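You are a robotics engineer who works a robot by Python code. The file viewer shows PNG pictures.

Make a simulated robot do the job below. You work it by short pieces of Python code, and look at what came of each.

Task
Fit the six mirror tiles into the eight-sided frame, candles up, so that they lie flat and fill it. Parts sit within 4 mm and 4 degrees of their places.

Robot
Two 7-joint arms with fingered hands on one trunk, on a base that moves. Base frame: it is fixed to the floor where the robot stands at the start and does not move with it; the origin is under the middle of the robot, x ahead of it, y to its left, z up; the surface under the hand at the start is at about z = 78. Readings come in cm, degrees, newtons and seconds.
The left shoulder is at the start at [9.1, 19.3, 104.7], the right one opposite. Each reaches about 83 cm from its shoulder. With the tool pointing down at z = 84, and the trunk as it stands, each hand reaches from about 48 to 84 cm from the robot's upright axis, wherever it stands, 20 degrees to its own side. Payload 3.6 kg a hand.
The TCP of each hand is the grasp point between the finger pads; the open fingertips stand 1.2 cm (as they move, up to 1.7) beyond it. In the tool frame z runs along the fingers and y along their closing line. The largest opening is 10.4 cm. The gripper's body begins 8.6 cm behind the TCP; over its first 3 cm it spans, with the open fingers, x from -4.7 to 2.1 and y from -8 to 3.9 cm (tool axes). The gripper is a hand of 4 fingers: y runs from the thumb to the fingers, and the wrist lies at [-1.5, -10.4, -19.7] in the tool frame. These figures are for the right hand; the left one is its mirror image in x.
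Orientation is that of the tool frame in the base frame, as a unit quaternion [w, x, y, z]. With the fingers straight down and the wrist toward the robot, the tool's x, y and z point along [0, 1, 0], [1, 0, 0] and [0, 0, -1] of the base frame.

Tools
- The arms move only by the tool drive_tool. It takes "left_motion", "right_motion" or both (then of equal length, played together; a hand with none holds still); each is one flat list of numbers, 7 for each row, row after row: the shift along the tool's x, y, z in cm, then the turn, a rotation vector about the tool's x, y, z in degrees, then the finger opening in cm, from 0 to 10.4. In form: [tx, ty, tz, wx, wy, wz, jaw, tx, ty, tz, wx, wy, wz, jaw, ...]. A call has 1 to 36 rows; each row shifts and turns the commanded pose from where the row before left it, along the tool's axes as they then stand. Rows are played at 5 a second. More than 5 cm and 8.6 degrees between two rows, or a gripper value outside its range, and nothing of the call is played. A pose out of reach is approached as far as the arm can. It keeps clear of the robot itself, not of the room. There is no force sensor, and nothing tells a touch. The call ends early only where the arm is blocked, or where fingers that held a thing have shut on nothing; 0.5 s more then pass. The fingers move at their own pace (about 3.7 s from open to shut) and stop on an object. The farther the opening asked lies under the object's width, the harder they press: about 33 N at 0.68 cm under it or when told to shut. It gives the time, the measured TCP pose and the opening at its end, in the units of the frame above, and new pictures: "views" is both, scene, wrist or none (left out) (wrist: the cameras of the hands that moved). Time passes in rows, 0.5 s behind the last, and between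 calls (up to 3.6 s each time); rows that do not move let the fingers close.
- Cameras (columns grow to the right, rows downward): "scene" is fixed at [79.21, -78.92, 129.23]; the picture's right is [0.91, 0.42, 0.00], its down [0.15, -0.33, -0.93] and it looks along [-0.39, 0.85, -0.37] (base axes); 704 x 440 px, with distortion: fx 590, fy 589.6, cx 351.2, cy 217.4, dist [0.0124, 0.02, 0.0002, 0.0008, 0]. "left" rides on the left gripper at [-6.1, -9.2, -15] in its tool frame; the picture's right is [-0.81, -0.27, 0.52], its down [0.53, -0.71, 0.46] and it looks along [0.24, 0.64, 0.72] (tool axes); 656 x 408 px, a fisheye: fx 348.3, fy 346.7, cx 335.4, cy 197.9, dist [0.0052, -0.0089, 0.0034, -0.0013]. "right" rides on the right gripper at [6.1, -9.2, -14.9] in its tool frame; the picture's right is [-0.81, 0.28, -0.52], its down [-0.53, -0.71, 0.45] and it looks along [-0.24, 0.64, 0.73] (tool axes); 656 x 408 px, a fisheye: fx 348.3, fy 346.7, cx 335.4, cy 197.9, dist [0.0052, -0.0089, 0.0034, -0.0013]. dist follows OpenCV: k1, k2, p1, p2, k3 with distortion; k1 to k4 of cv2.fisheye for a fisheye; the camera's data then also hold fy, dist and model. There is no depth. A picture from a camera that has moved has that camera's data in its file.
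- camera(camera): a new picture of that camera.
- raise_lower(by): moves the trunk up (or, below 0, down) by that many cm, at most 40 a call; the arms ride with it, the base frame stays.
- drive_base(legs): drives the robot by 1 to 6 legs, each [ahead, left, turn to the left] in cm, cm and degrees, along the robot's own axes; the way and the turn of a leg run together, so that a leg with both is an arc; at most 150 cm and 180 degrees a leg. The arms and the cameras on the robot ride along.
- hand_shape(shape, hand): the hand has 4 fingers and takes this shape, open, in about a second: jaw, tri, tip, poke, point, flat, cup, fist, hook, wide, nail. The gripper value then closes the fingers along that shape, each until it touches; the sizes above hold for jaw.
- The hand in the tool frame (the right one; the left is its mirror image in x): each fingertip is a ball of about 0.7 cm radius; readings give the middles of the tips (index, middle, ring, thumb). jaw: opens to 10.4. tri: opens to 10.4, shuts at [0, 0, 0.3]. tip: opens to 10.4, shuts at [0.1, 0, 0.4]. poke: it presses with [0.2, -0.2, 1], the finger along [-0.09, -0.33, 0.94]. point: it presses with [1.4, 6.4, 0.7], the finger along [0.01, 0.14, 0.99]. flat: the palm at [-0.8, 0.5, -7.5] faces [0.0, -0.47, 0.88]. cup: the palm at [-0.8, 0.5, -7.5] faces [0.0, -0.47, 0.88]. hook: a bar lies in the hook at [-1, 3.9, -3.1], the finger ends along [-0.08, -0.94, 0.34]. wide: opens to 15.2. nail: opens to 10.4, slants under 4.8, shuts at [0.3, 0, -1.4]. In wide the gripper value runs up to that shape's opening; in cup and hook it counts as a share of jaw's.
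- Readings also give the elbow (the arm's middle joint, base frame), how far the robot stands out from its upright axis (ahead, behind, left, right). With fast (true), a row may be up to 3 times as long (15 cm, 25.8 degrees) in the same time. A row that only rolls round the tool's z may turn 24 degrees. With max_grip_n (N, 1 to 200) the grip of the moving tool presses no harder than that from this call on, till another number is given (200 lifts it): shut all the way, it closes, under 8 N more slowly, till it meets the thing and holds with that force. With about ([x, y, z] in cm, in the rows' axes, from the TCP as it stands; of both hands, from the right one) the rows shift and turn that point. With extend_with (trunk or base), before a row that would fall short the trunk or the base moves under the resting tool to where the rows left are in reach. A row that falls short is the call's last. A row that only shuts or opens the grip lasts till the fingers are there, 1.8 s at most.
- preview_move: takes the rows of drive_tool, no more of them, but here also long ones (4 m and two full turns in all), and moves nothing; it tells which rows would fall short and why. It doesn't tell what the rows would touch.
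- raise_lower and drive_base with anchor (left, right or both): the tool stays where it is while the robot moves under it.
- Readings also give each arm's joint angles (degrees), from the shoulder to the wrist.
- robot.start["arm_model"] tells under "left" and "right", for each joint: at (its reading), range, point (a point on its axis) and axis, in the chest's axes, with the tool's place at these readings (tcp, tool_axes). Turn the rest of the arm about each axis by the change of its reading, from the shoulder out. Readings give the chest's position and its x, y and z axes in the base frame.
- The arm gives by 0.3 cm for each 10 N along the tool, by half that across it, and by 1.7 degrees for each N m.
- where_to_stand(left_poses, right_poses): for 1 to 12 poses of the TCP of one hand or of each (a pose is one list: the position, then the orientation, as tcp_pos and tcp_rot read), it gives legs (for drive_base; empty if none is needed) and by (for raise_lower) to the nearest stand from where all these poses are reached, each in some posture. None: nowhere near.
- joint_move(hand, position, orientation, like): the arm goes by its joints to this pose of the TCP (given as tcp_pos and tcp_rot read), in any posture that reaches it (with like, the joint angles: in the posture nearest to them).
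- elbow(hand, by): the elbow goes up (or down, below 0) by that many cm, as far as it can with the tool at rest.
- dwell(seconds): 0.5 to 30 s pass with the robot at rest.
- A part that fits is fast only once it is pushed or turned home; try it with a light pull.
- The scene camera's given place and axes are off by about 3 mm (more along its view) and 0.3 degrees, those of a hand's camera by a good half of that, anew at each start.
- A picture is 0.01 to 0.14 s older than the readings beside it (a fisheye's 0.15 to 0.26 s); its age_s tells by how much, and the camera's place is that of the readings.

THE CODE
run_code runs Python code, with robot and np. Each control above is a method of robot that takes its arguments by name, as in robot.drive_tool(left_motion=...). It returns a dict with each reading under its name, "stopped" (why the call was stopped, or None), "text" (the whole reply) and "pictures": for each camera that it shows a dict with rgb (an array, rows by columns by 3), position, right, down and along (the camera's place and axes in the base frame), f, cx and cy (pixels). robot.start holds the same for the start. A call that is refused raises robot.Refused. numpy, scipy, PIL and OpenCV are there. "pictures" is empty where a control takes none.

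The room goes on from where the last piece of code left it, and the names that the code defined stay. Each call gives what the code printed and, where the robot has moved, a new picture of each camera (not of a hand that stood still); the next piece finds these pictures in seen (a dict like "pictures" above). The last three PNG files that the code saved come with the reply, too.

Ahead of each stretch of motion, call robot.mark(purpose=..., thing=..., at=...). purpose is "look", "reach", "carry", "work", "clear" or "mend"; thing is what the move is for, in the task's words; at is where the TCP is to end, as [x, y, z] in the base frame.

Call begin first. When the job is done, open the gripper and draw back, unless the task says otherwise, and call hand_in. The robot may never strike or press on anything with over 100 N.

Request:
begin()

```text
The code runs in /workdir/runs/start0.
clock: 0.0
left_tcp_pos: [37.4, 43.33, 110.15]
left_tcp_rot: [0.0, 0.708, 0.707, 0.0]
left_width: 10.36
left_shape: jaw
left_fingertips: [[-0.61, 5.82, 0.31], [1.07, 5.85, 0.42], [2.81, 6.01, -0.02], [0.02, -5.87, 0.18]]
left_joint angles: [35.6, 89.2, 54.8, 107.7, 95.0, -107.2, 17.8]
left_elbow: [10.76, 50.52, 106.8]
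right_tcp_pos: [51.92, -0.94, 110.09]
right_tcp_rot: [-0.001, 0.707, 0.707, 0.001]
right_width: 10.38
right_shape: jaw
right_fingertips: [[0.64, 5.79, 0.38], [-1.14, 5.88, 0.41], [-2.82, 5.96, 0.08], [0.0, -5.86, 0.21]]
right_joint angles: [141.5, 18.2, -61.5, 96.6, -108.8, 112.6, -110.4]
right_elbow: [38.02, -26.91, 114.46]
trunk travel left (down, up): [-27.5, 26.1]
robot x, y, heading: [0.08, 0.37, -0.3]
stands out: [59.5, 28.8, 56.4, 33.6]
chest position: [7.56, 0.04, 105.88]
chest axes: [[0.8141, 0.0, -0.5807], [0.0, 1.0, 0.0], [0.5807, 0.0, 0.8141]]
at 0 s; pictures: scene, right, left
```

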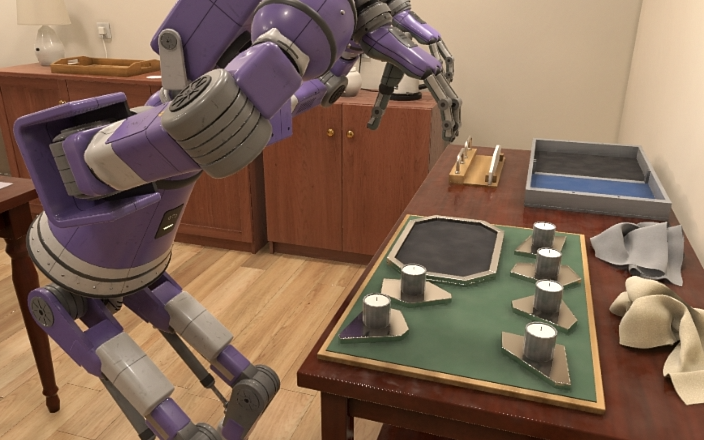

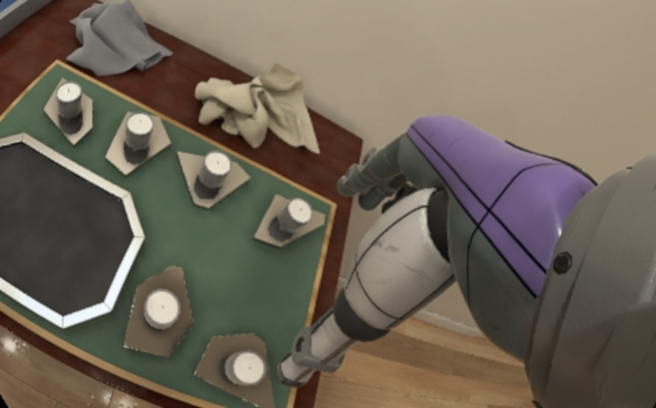

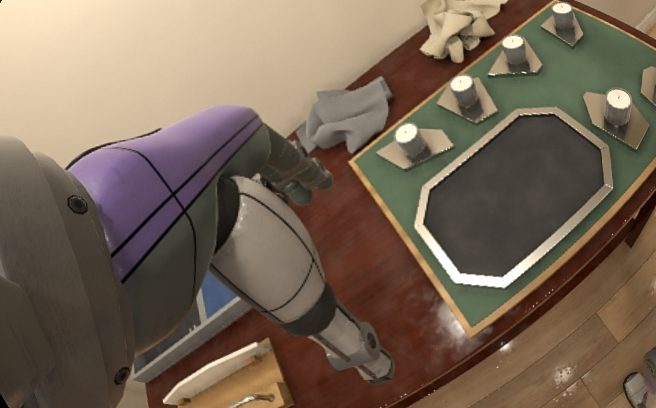

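```python
import cv2, os, pickle
from PIL import Image
print(os.getcwd())
S=robot.start
print(S.keys())
for k,v in S['pictures'].items():
    print(k,{a:(b if a!='rgb' else b.shape) for a,b in v.items()})
print(S['arm_model'])
P0=S['pictures']
for k in P0:
    im=cv2.resize(P0[k]['rgb'],None,fx=2.5,fy=2.5,interpolation=cv2.INTER_CUBIC)
    Image.fromarray(im).save(f'{k}0.png')
```

```text
/workdir/runs/start0
dict_keys(['stopped', 'text', 'clock', 'left_tcp_pos', 'left_tcp_rot', 'left_width', 'left_shape', 'left_fingertips', 'left_joint angles', 'left_elbow', 'right_tcp_pos', 'right_tcp_rot', 'right_width', 'right_shape', 'right_fingertips', 'right_joint angles', 'right_elbow', 'trunk travel left (down, up)', 'robot x, y, heading', 'stands out', 'chest position', 'chest axes', 'pictures', 'arm_model'])
scene {'position': array([ 79.21, -78.92, 129.23]), 'right': array([0.9082, 0.4186, 0.    ]), 'down': array([ 0.1529, -0.3317, -0.9309]), 'along': array([-0.3897,  0.8454, -0.3653]), 'f': 590.0, 'cx': 351.2, 'cy': 217.4, 'fy': 589.6, 'dist': array([0.0124, 0.02  , 0.0002, 0.0008, 0.    ]), 'model': 'radial', 'age_s': 0.041, 'rgb': (440, 704, 3)}
right {'position': array([ 42.74,   5.4 , 124.91]), 'right': array([ 0.2745, -0.8098,  0.5184]), 'down': array([-0.7132, -0.5332, -0.4552]), 'along': array([ 0.6451, -0.2448, -0.7239]), 'f': 348.3, 'cx': 335.4, 'cy': 197.9, 'fy': 346.7, 'dist': array([ 0.0052, -0.0089,  0.0034, -0.0013]), 'model': 'fisheye', 'age_s': 0.225, 'rgb': (408, 656, 3)}
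left {'position': array([ 28.31,  37.13, 125.14]), 'right': array([-0.2753, -0.8095, -0.5185]), 'down': array([-0.7123,  0.534 , -0.4554]), 'along': array([ 0.6456,  0.244 , -0.7236]), 'f': 348.3, 'cx': 335.4, 'cy': 197.9, 'fy': 346.7, 'dist': array([ 0.0052, -0.0089,  0.0034, -0.0013]), 'model': 'fisheye', 'age_s': 0.242, 'rgb': (408, 656, 3)}
{'left': {'at': [35.58, 89.17, 54.79, 107.65, 94.96, -107.2, 17.76], 'range': [[-66.0, 170.0], [-23.0, 147.0], [-147.0, 147.0], [2.0, 144.0], [-164.0, 164.0], [-115.0, 115.0], [-172.0, 172.0]], 'point': [[2.0, 12.46, 0.0], [2.0, 19.26, 0.0], [2.08, 28.62, -0.11], [2.24, 50.49, 2.55], [2.18, 50.59, 12.22], [2.01, 44.87, 30.94], [7.25, 44.87, 29.29]], 'axis': [[0.0, -1.0, 0.0], [0.8133, 0.0, 0.5819], [-0.0084, -0.9999, 0.0117], [0.9999, -0.0083, 0.0066], [0.0087, 0.292, -0.9564], [-0.0926, -0.9521, -0.2915], [-0.9537, 0.0006, 0.3008]], 'slides': [False, False, False, False, False, False, False], 'tcp': [21.96, 43.36, 20.95], 'tool_axes': [[0.0009, 1.0, 0.0007], [0.8142, -0.0011, 0.5806], [0.5806, 0.0001, -0.8142]]}, 'right': {'at': [141.54, 18.23, -61.49, 96.64, -108.84, 112.58, -110.44], 'range': [[-66.0, 170.0], [-23.0, 147.0], [-147.0, 147.0], [2.0, 144.0], [-164.0, 164.0], [-115.0, 115.0], [-172.0, 172.0]], 'point': [[2.0, -12.46, 0.0], [2.0, -19.26, 0.0], [7.53, -22.19, 6.96], [19.84, -26.59, 24.7], [19.0, -19.24, 30.92], [13.71, -2.29, 39.2], [18.96, -2.29, 37.55]], 'axis': [[0.0, -1.0, 0.0], [0.7831, 0.0, -0.6219], [0.5907, -0.3128, 0.7438], [-0.781, -0.4533, 0.4296], [-0.2698, 0.8652, 0.4226], [-0.281, 0.349, -0.894], [0.954, 0.0, -0.2998]], 'slides': [False, False, False, False, False, False, False], 'tcp': [33.68, -0.79, 29.22], 'tool_axes': [[-0.0001, 1.0, -0.0002], [0.8136, 0.0002, 0.5814], [0.5814, -0.0001, -0.8136]]}}
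at 0 s; pictures: scene0.png, right0.png, left0.png
```

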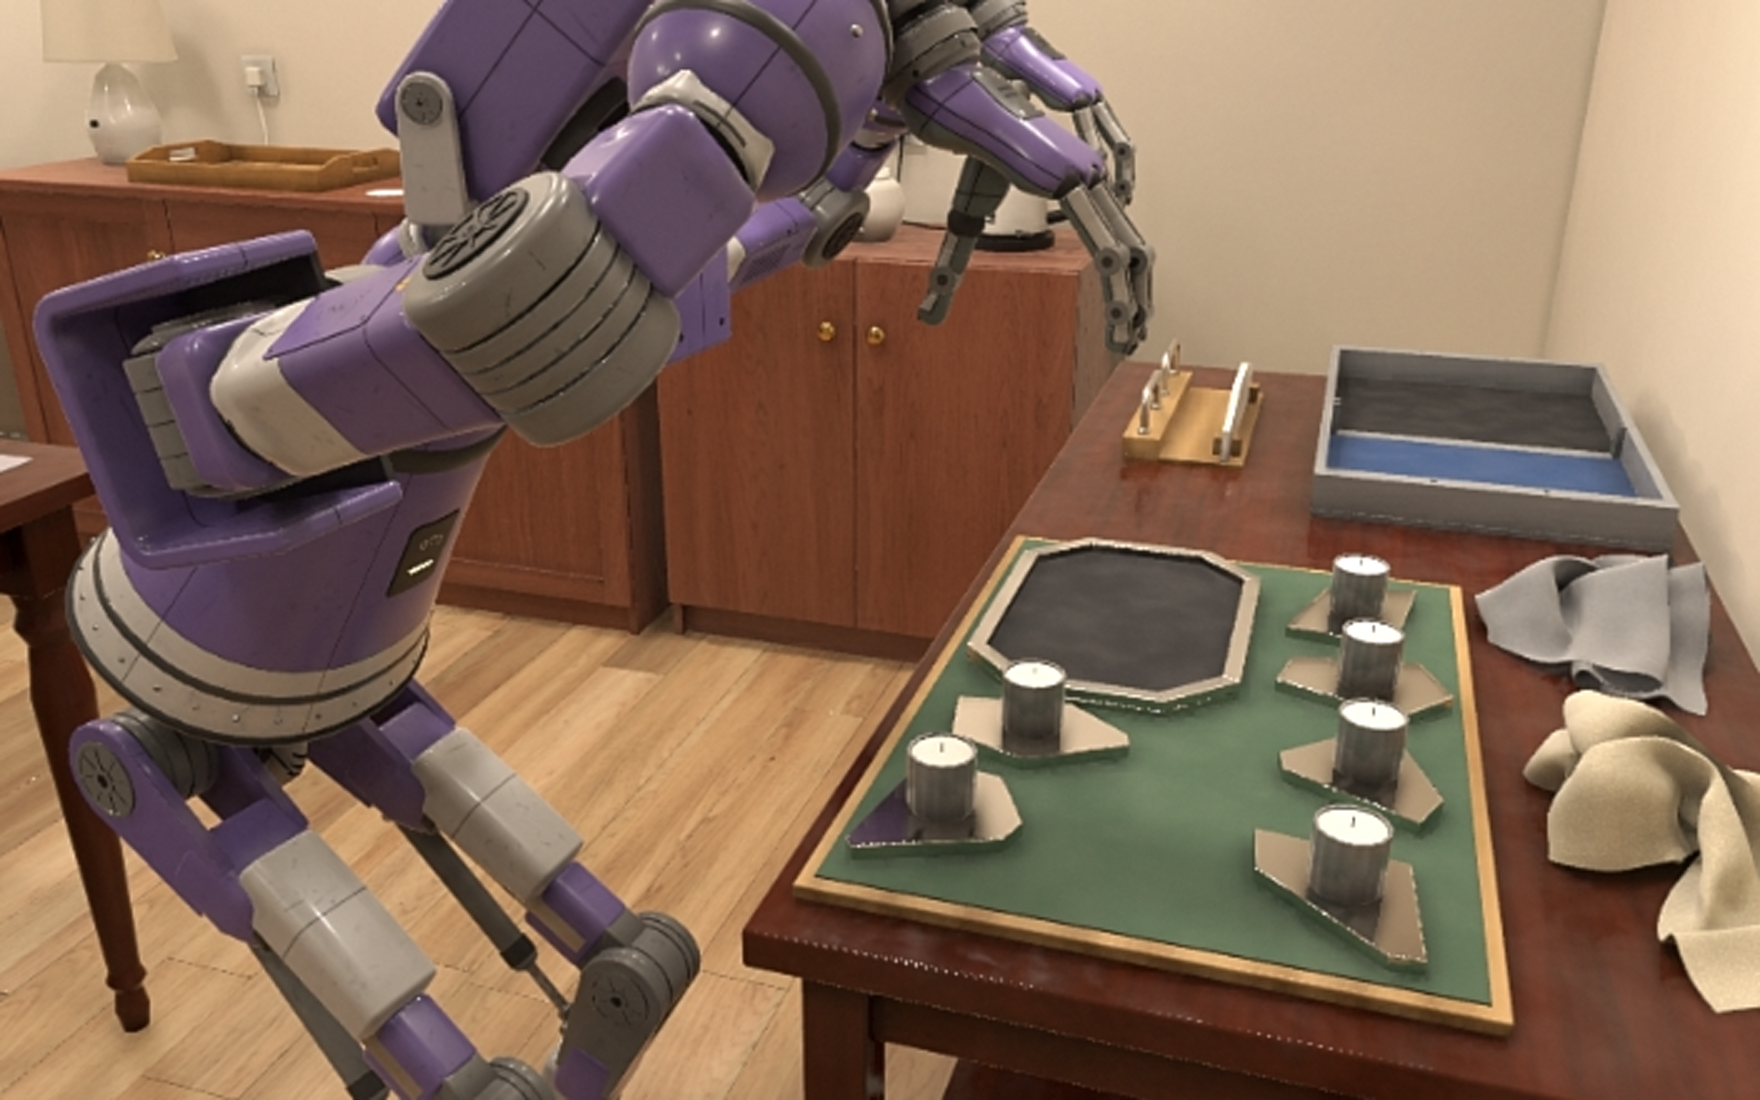

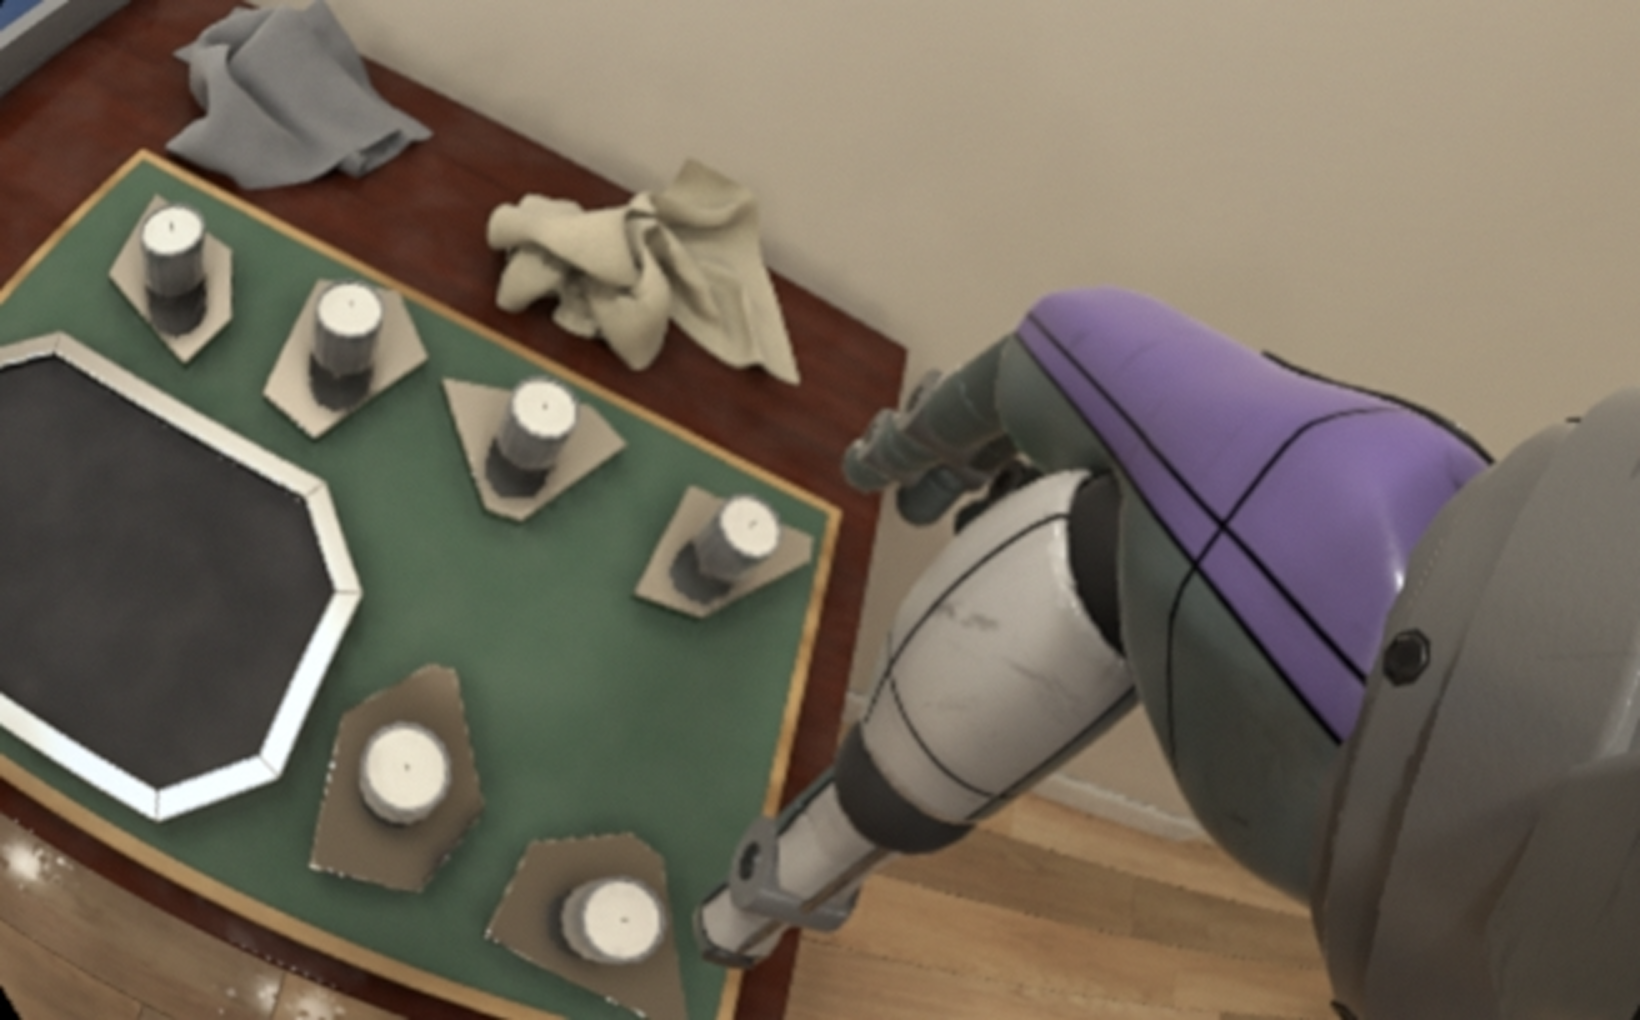

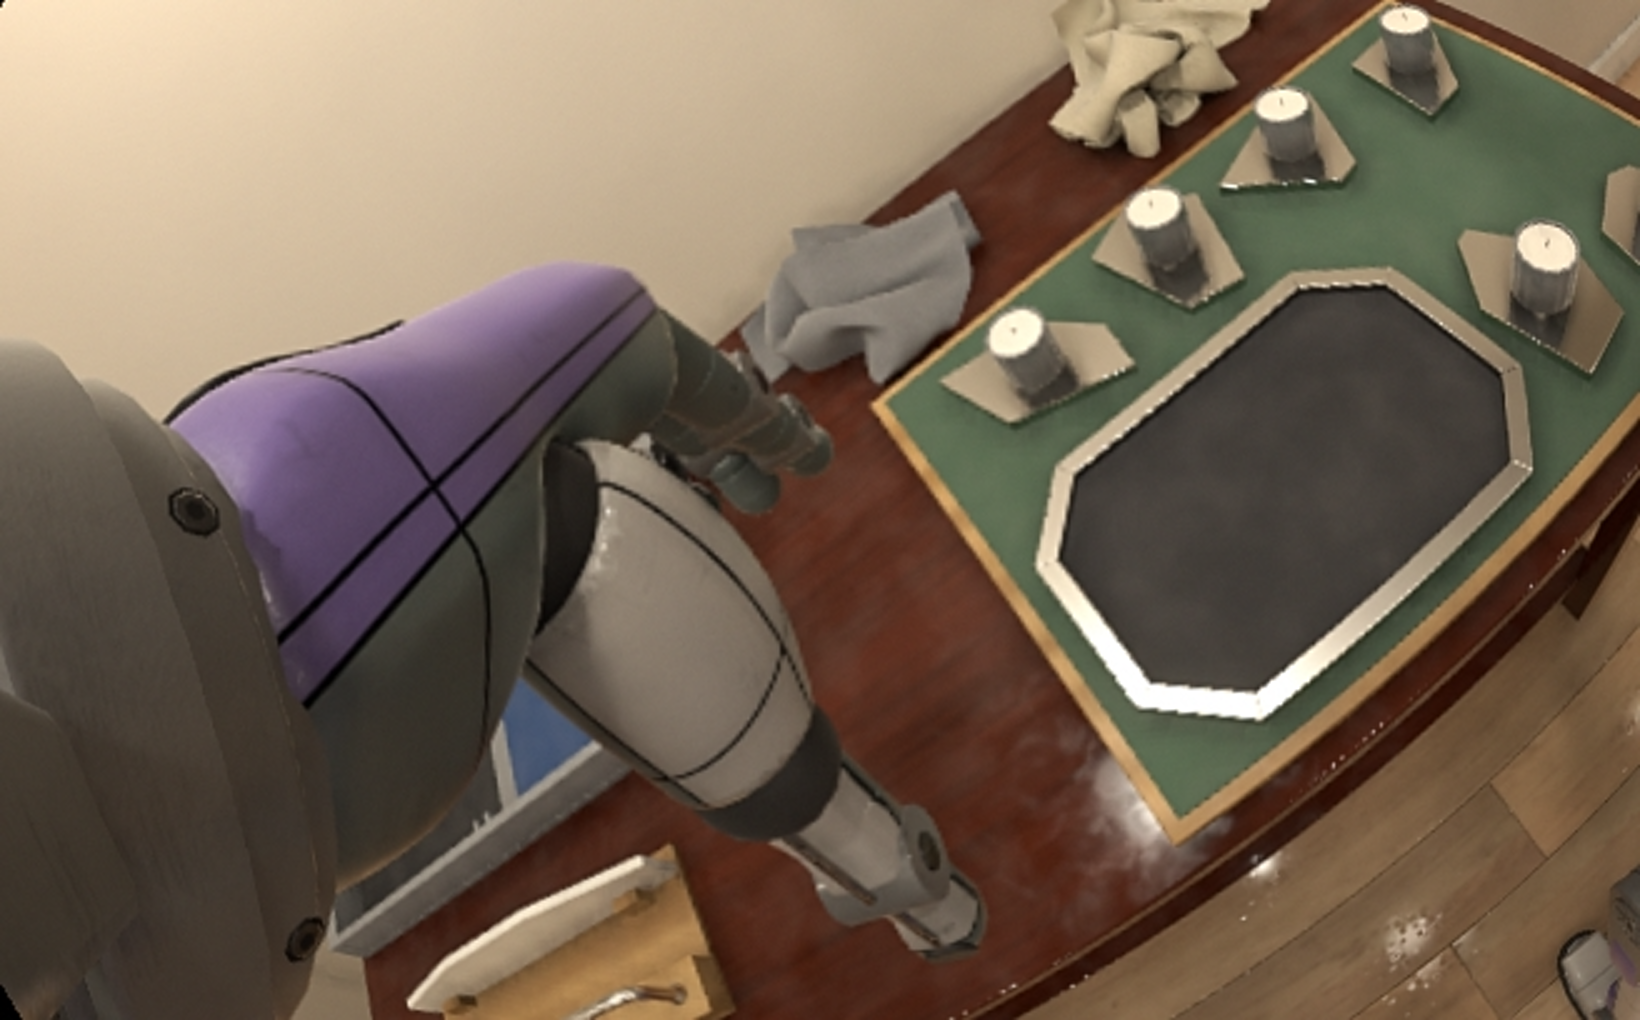

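```python
from scipy.spatial.transform import Rotation as Rot
from scipy.optimize import least_squares
np.set_printoptions(precision=2,suppress=True,linewidth=160)
def camR(c):
    R=np.array([c['right'],c['down'],c['along']],float)
    u,s,vt=np.linalg.svd(R); return u@vt
def proj(c,X):
    X=np.asarray(X,float); sh=X.shape[:-1]
    p=(X.reshape(-1,3)-c['position'])@camR(c).T
    d=c['dist']
    if c['model']=='fisheye':
        r=np.hypot(p[:,0],p[:,1])+1e-12; th=np.arctan2(r,p[:,2])
        td=th*(1+d[0]*th**2+d[1]*th**4+d[2]*th**6+d[3]*th**8)
        x=p[:,0]/r*td;y=p[:,1]/r*td
    else:
        a=p[:,0]/p[:,2];b=p[:,1]/p[:,2];r2=a*a+b*b
        k=1+d[0]*r2+d[1]*r2**2+d[4]*r2**3
        x=a*k+2*d[2]*a*b+d[3]*(r2+2*a*a); y=b*k+d[2]*(r2+2*b*b)+2*d[3]*a*b
    return np.stack([c['f']*x+c['cx'],c['fy']*y+c['cy']],-1).reshape(sh+(2,))
def ray(c,uv):
    uv=np.asarray(uv,float).reshape(-1,2)
    x=(uv[:,0]-c['cx'])/c['f'];y=(uv[:,1]-c['cy'])/c['fy'];d=c['dist']
    if c['model']=='fisheye':
        td=np.hypot(x,y)+1e-12;th=td.copy()
        for i in range(20): th=td/(1+d[0]*th**2+d[1]*th**4+d[2]*th**6+d[3]*th**8)
        v=np.stack([x/td*np.sin(th),y/td*np.sin(th),np.cos(th)],-1)
    else:
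        K=np.array([[c['f'],0,c['cx']],[0,c['fy'],c['cy']],[0,0,1]])
        q=cv2.undistortPoints(uv.reshape(-1,1,2),K,np.array(d)).reshape(-1,2)
        v=np.c_[q,np.ones(len(q))];v/=np.linalg.norm(v,axis=1)[:,None]
    return v@camR(c)
def onz(c,uv,z):
    v=ray(c,uv);t=(z-c['position'][2])/v[:,2]
    return c['position']+v*t[:,None]
def tri(obs):
    A=np.zeros((3,3));b=np.zeros(3)
    for c,uv in obs:
        v=ray(c,uv)[0];M=np.eye(3)-np.outer(v,v);A+=M;b+=M@c['position']
    X=np.linalg.solve(A,b)
    return X,[proj(c,X)-np.array(uv) for c,uv in obs]
def ortho(c,z,xr=(36,84),yr=(-28,34),s=25,img=None):
    # image: up = +x, left = +y
    xs=xr[1]-np.arange(int((xr[1]-xr[0])*s))/s; ys=yr[1]-np.arange(int((yr[1]-yr[0])*s))/s
    Y,X=np.meshgrid(ys,xs)
    uv=proj(c,np.stack([X,Y,np.full_like(X,z)],-1)).astype(np.float32)
    return cv2.remap(c['rgb'] if img is None else img,uv[...,0],uv[...,1],cv2.INTER_CUBIC)
def save(n,im): Image.fromarray(np.clip(im,0,255).astype(np.uint8)).save(n)
def avgpic(name,n=6):
    ps=[robot.camera(camera=name)['pictures'][name] for i in range(n)]
    c=dict(ps[-1]); c['rgb']=np.clip(np.mean([p['rgb'].astype(float) for p in ps],0)+.5,0,255).astype(np.uint8)
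    return c
A0={k:avgpic(k) for k in ['scene','left','right']}
for k in A0: print(k,A0[k]['position'],A0[k]['along']*100,P0[k]['along']*100)
f=lambda u,v:((u+.5)/2.5-.5,(v+.5)/2.5-.5)
sc,L,R_=A0['scene'],A0['left'],A0['right']
for n,o in dict(
 c1=[(sc,f(1361,568)),(R_,f(173,230)),(L,f(1015,333))],
 c2=[(sc,f(1373,634)),(R_,f(349,309)),(L,f(1153,209))],
 c3=[(sc,f(1374,716)),(R_,f(543,408)),(L,f(1283,107))],
 c4=[(sc,f(1353,826)),(R_,f(748,526)),(L,f(1405,21))],
 c5=[(sc,f(1034,673)),(R_,f(405,768)),(L,f(1546,247))],
 c6=[(sc,f(942,750)),(R_,f(620,919))],
 matFL=[(sc,f(1461,587)),(R_,f(143,149)),(L,f(872,406))],
 matFR=[(sc,f(1512,1024)),(R_,f(841,512))],
 matNL=[(sc,f(1017,536)),(L,f(1177,843))],
 fr1=[(sc,f(1159,702)),(R_,f(361,592)),(L,f(1393,268))],
 fr2=[(sc,f(968,645)),(R_,f(158,821)),(L,f(1532,467))],
 ).items():
    print(n,*tri(o))
for k in A0: save(f'o_{k}.png',ortho(A0[k],79.5))
```

```text
scene [ 79.21 -78.92 129.23] [-38.97  84.54 -36.53] [-38.97  84.54 -36.53]
left [ 28.31  37.13 125.14] [ 64.56  24.4  -72.36] [ 64.56  24.4  -72.36]
right [ 42.74   5.4  124.91] [ 64.51 -24.48 -72.39] [ 64.51 -24.48 -72.39]
c1 [68.25 35.67 84.28] [array([-1.66,  1.36]), array([ 0.39, -2.56]), array([-0.08, -0.28])]
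c2 [70.77 23.01 84.38] [array([-2.08,  1.25]), array([ 0.8 , -2.44]), array([-0.35, -0.1 ])]
c3 [72.44 10.09 84.42] [array([-2.81,  1.23]), array([ 1.11, -1.9 ]), array([-1.05, -0.19])]
c4 [73.17 -3.77 84.53] [array([-2.77,  0.65]), array([ 1.47, -1.58]), array([-0.86,  0.4 ])]
c5 [50.96  6.33 84.78] [array([-2.51,  0.65]), array([-0.35, -2.08]), array([-1.04, -1.03])]
c6 [49.42 -5.59 84.73] [array([-1.39,  0.03]), array([-0.01, -1.76])]
matFL [75.35 47.57 79.15] [array([-1.94,  1.89]), array([ 0.19, -2.47]), array([-0.3 , -0.64])]
matFR [ 82.51 -10.55  79.3 ] [array([-2.15,  1.  ]), array([ 0.33, -1.58])]
matNL [36.9  42.53 79.73] [array([-1.92,  0.36]), array([-2.65, -2.11])]
fr1 [58.26 12.87 81.13] [array([-1.22,  0.43]), array([ 0.05, -0.67]), array([-0.71, -0.51])]
fr2 [42.59 15.59 81.23] [array([-2.37,  0.55]), array([-0.65, -2.27]), array([-0.97, -1.32])]
at 0 s; pictures: o_scene.png, o_left.png, o_right.png
```

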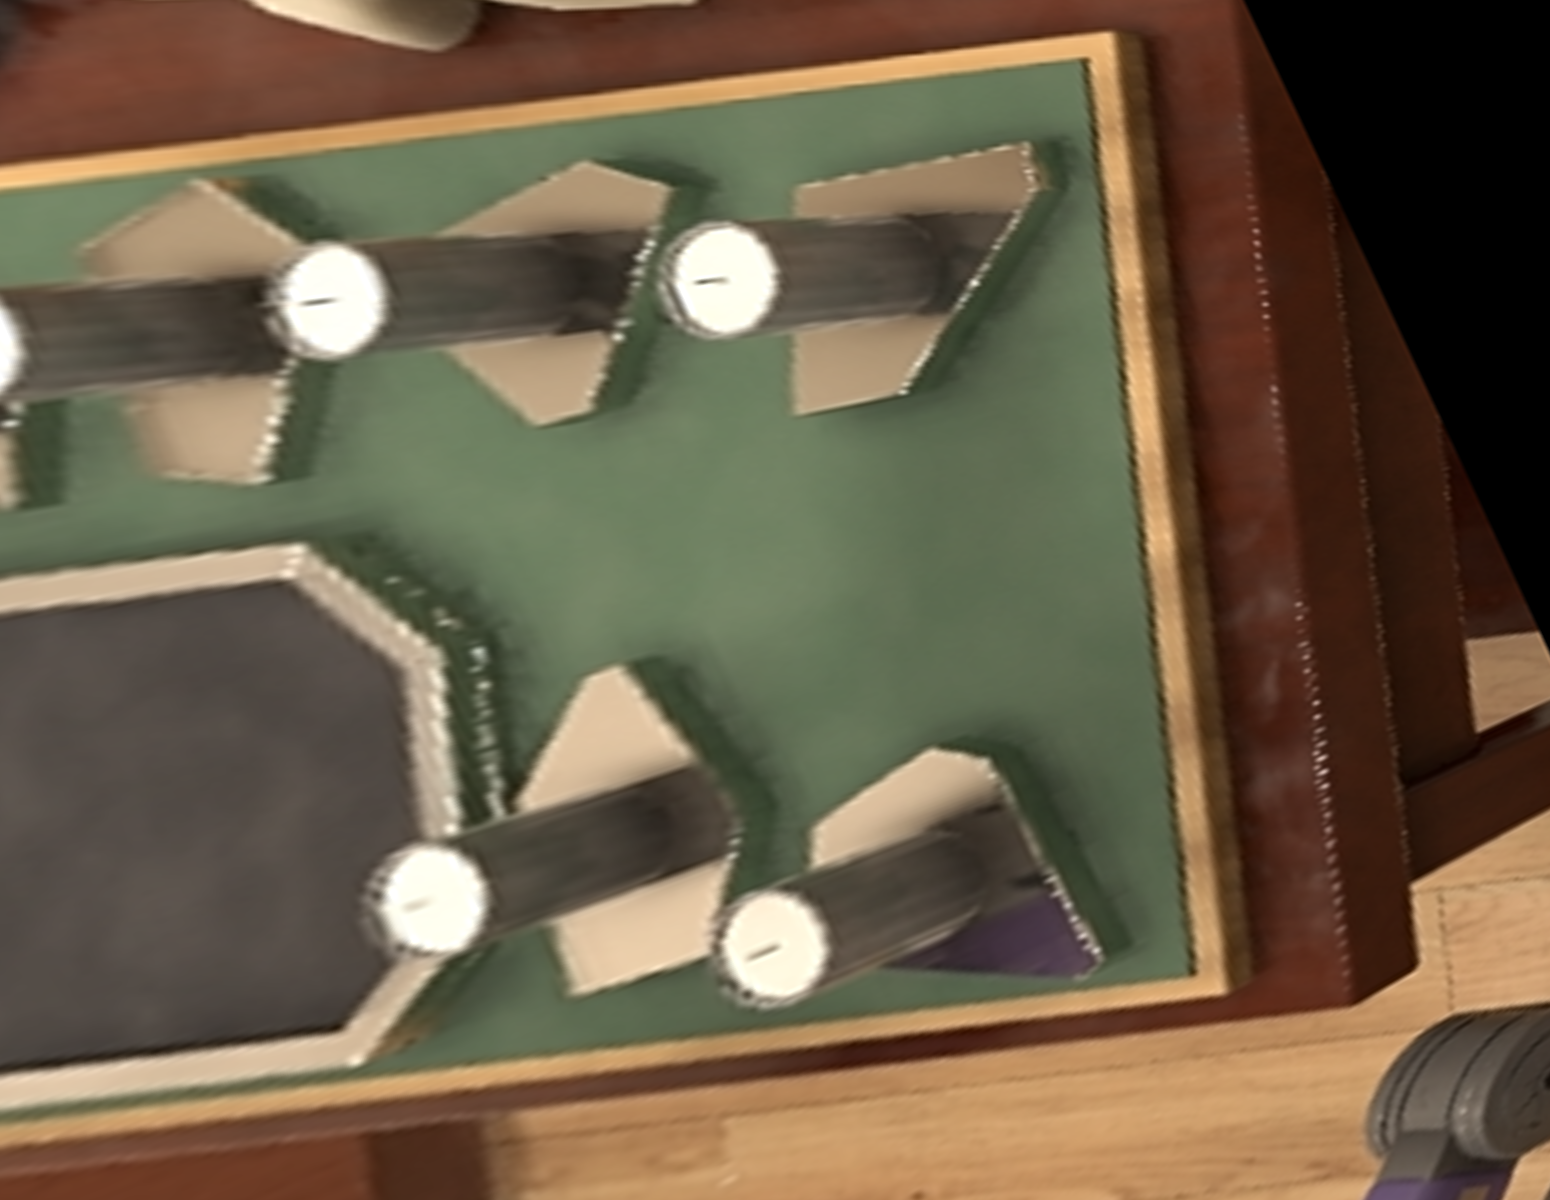

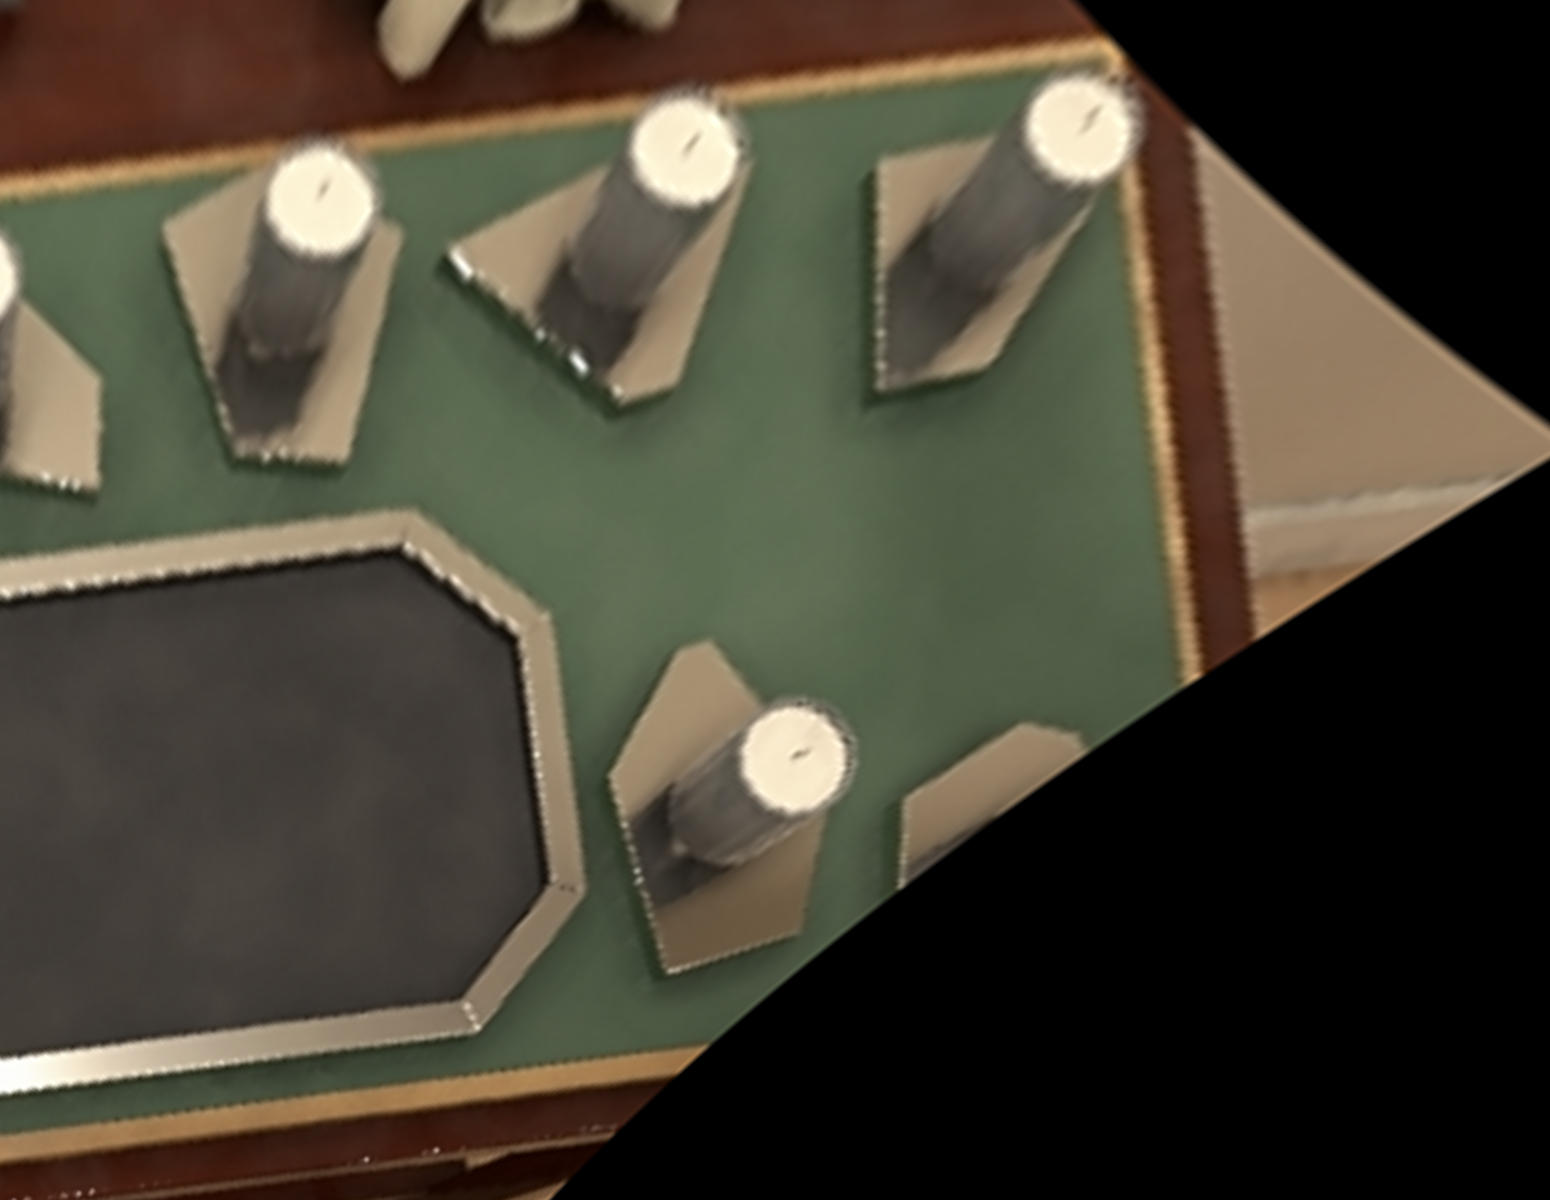

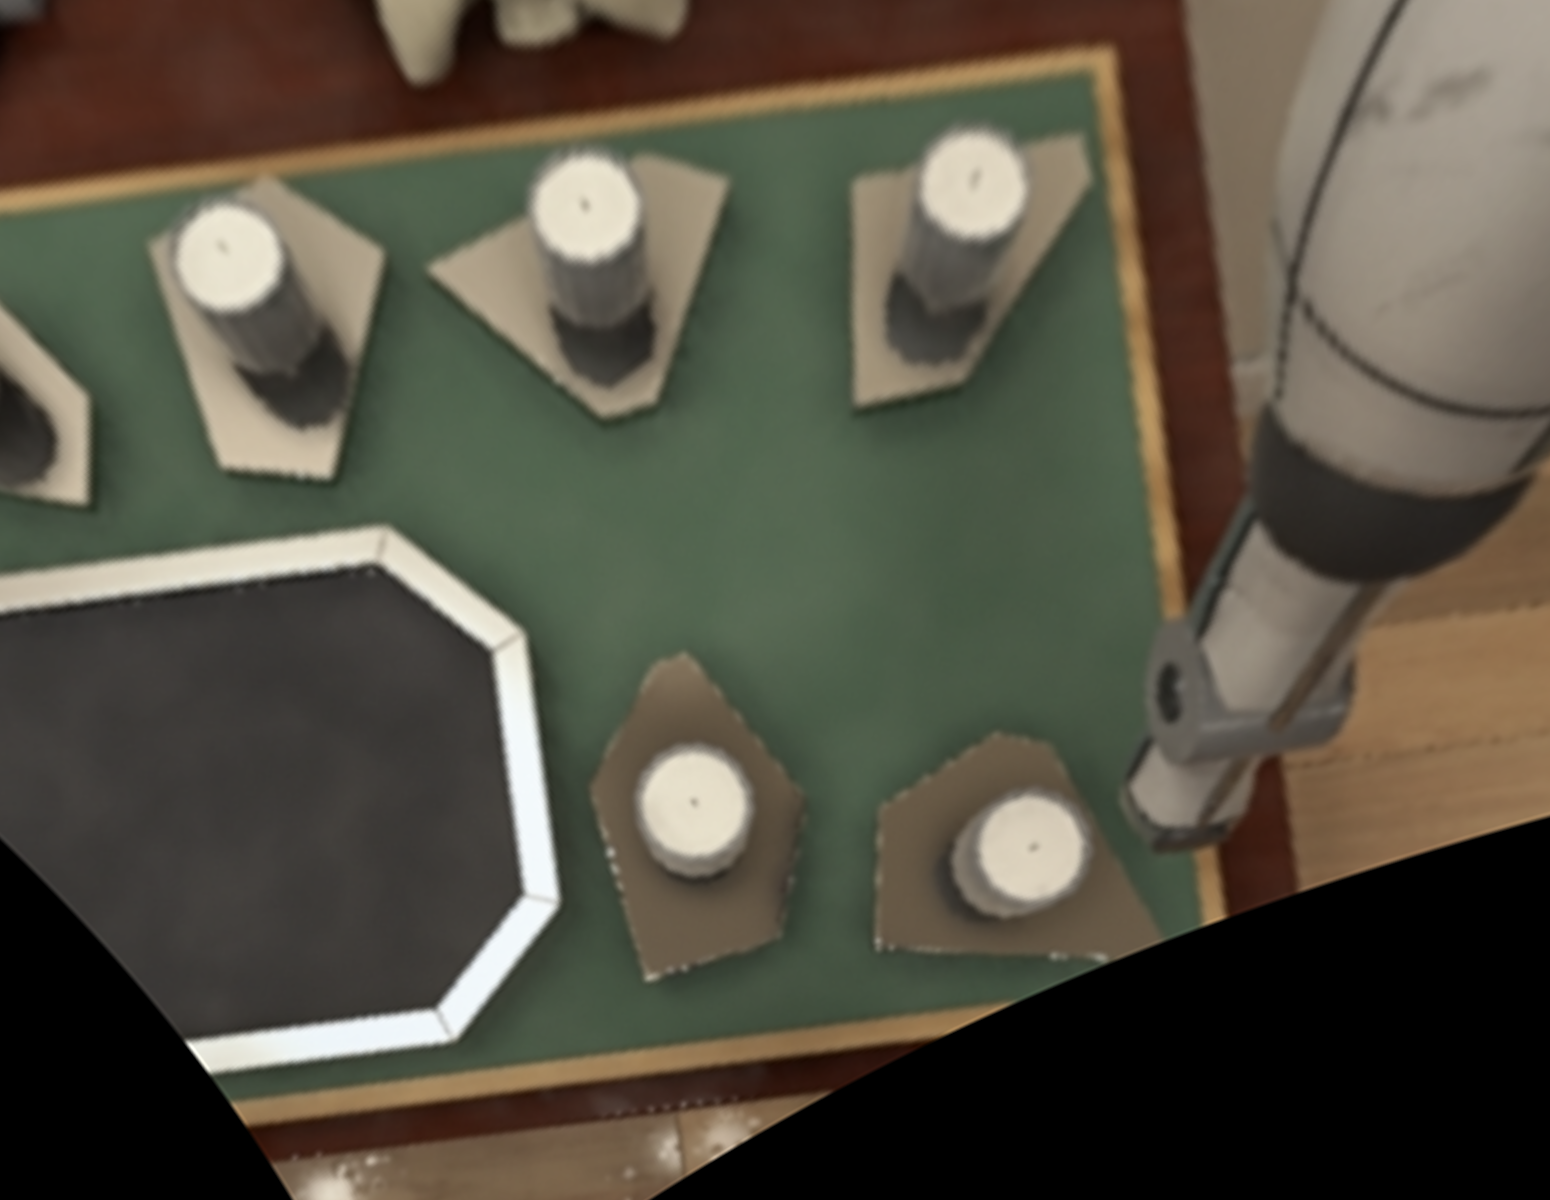

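```python
XR=(35,84);YR=(-16,49)
for k in A0: save(f'o_{k}.png',ortho(A0[k],80.2,XR,YR,24))
```

```text
at 0 s; pictures: o_scene.png, o_left.png, o_right.png
```

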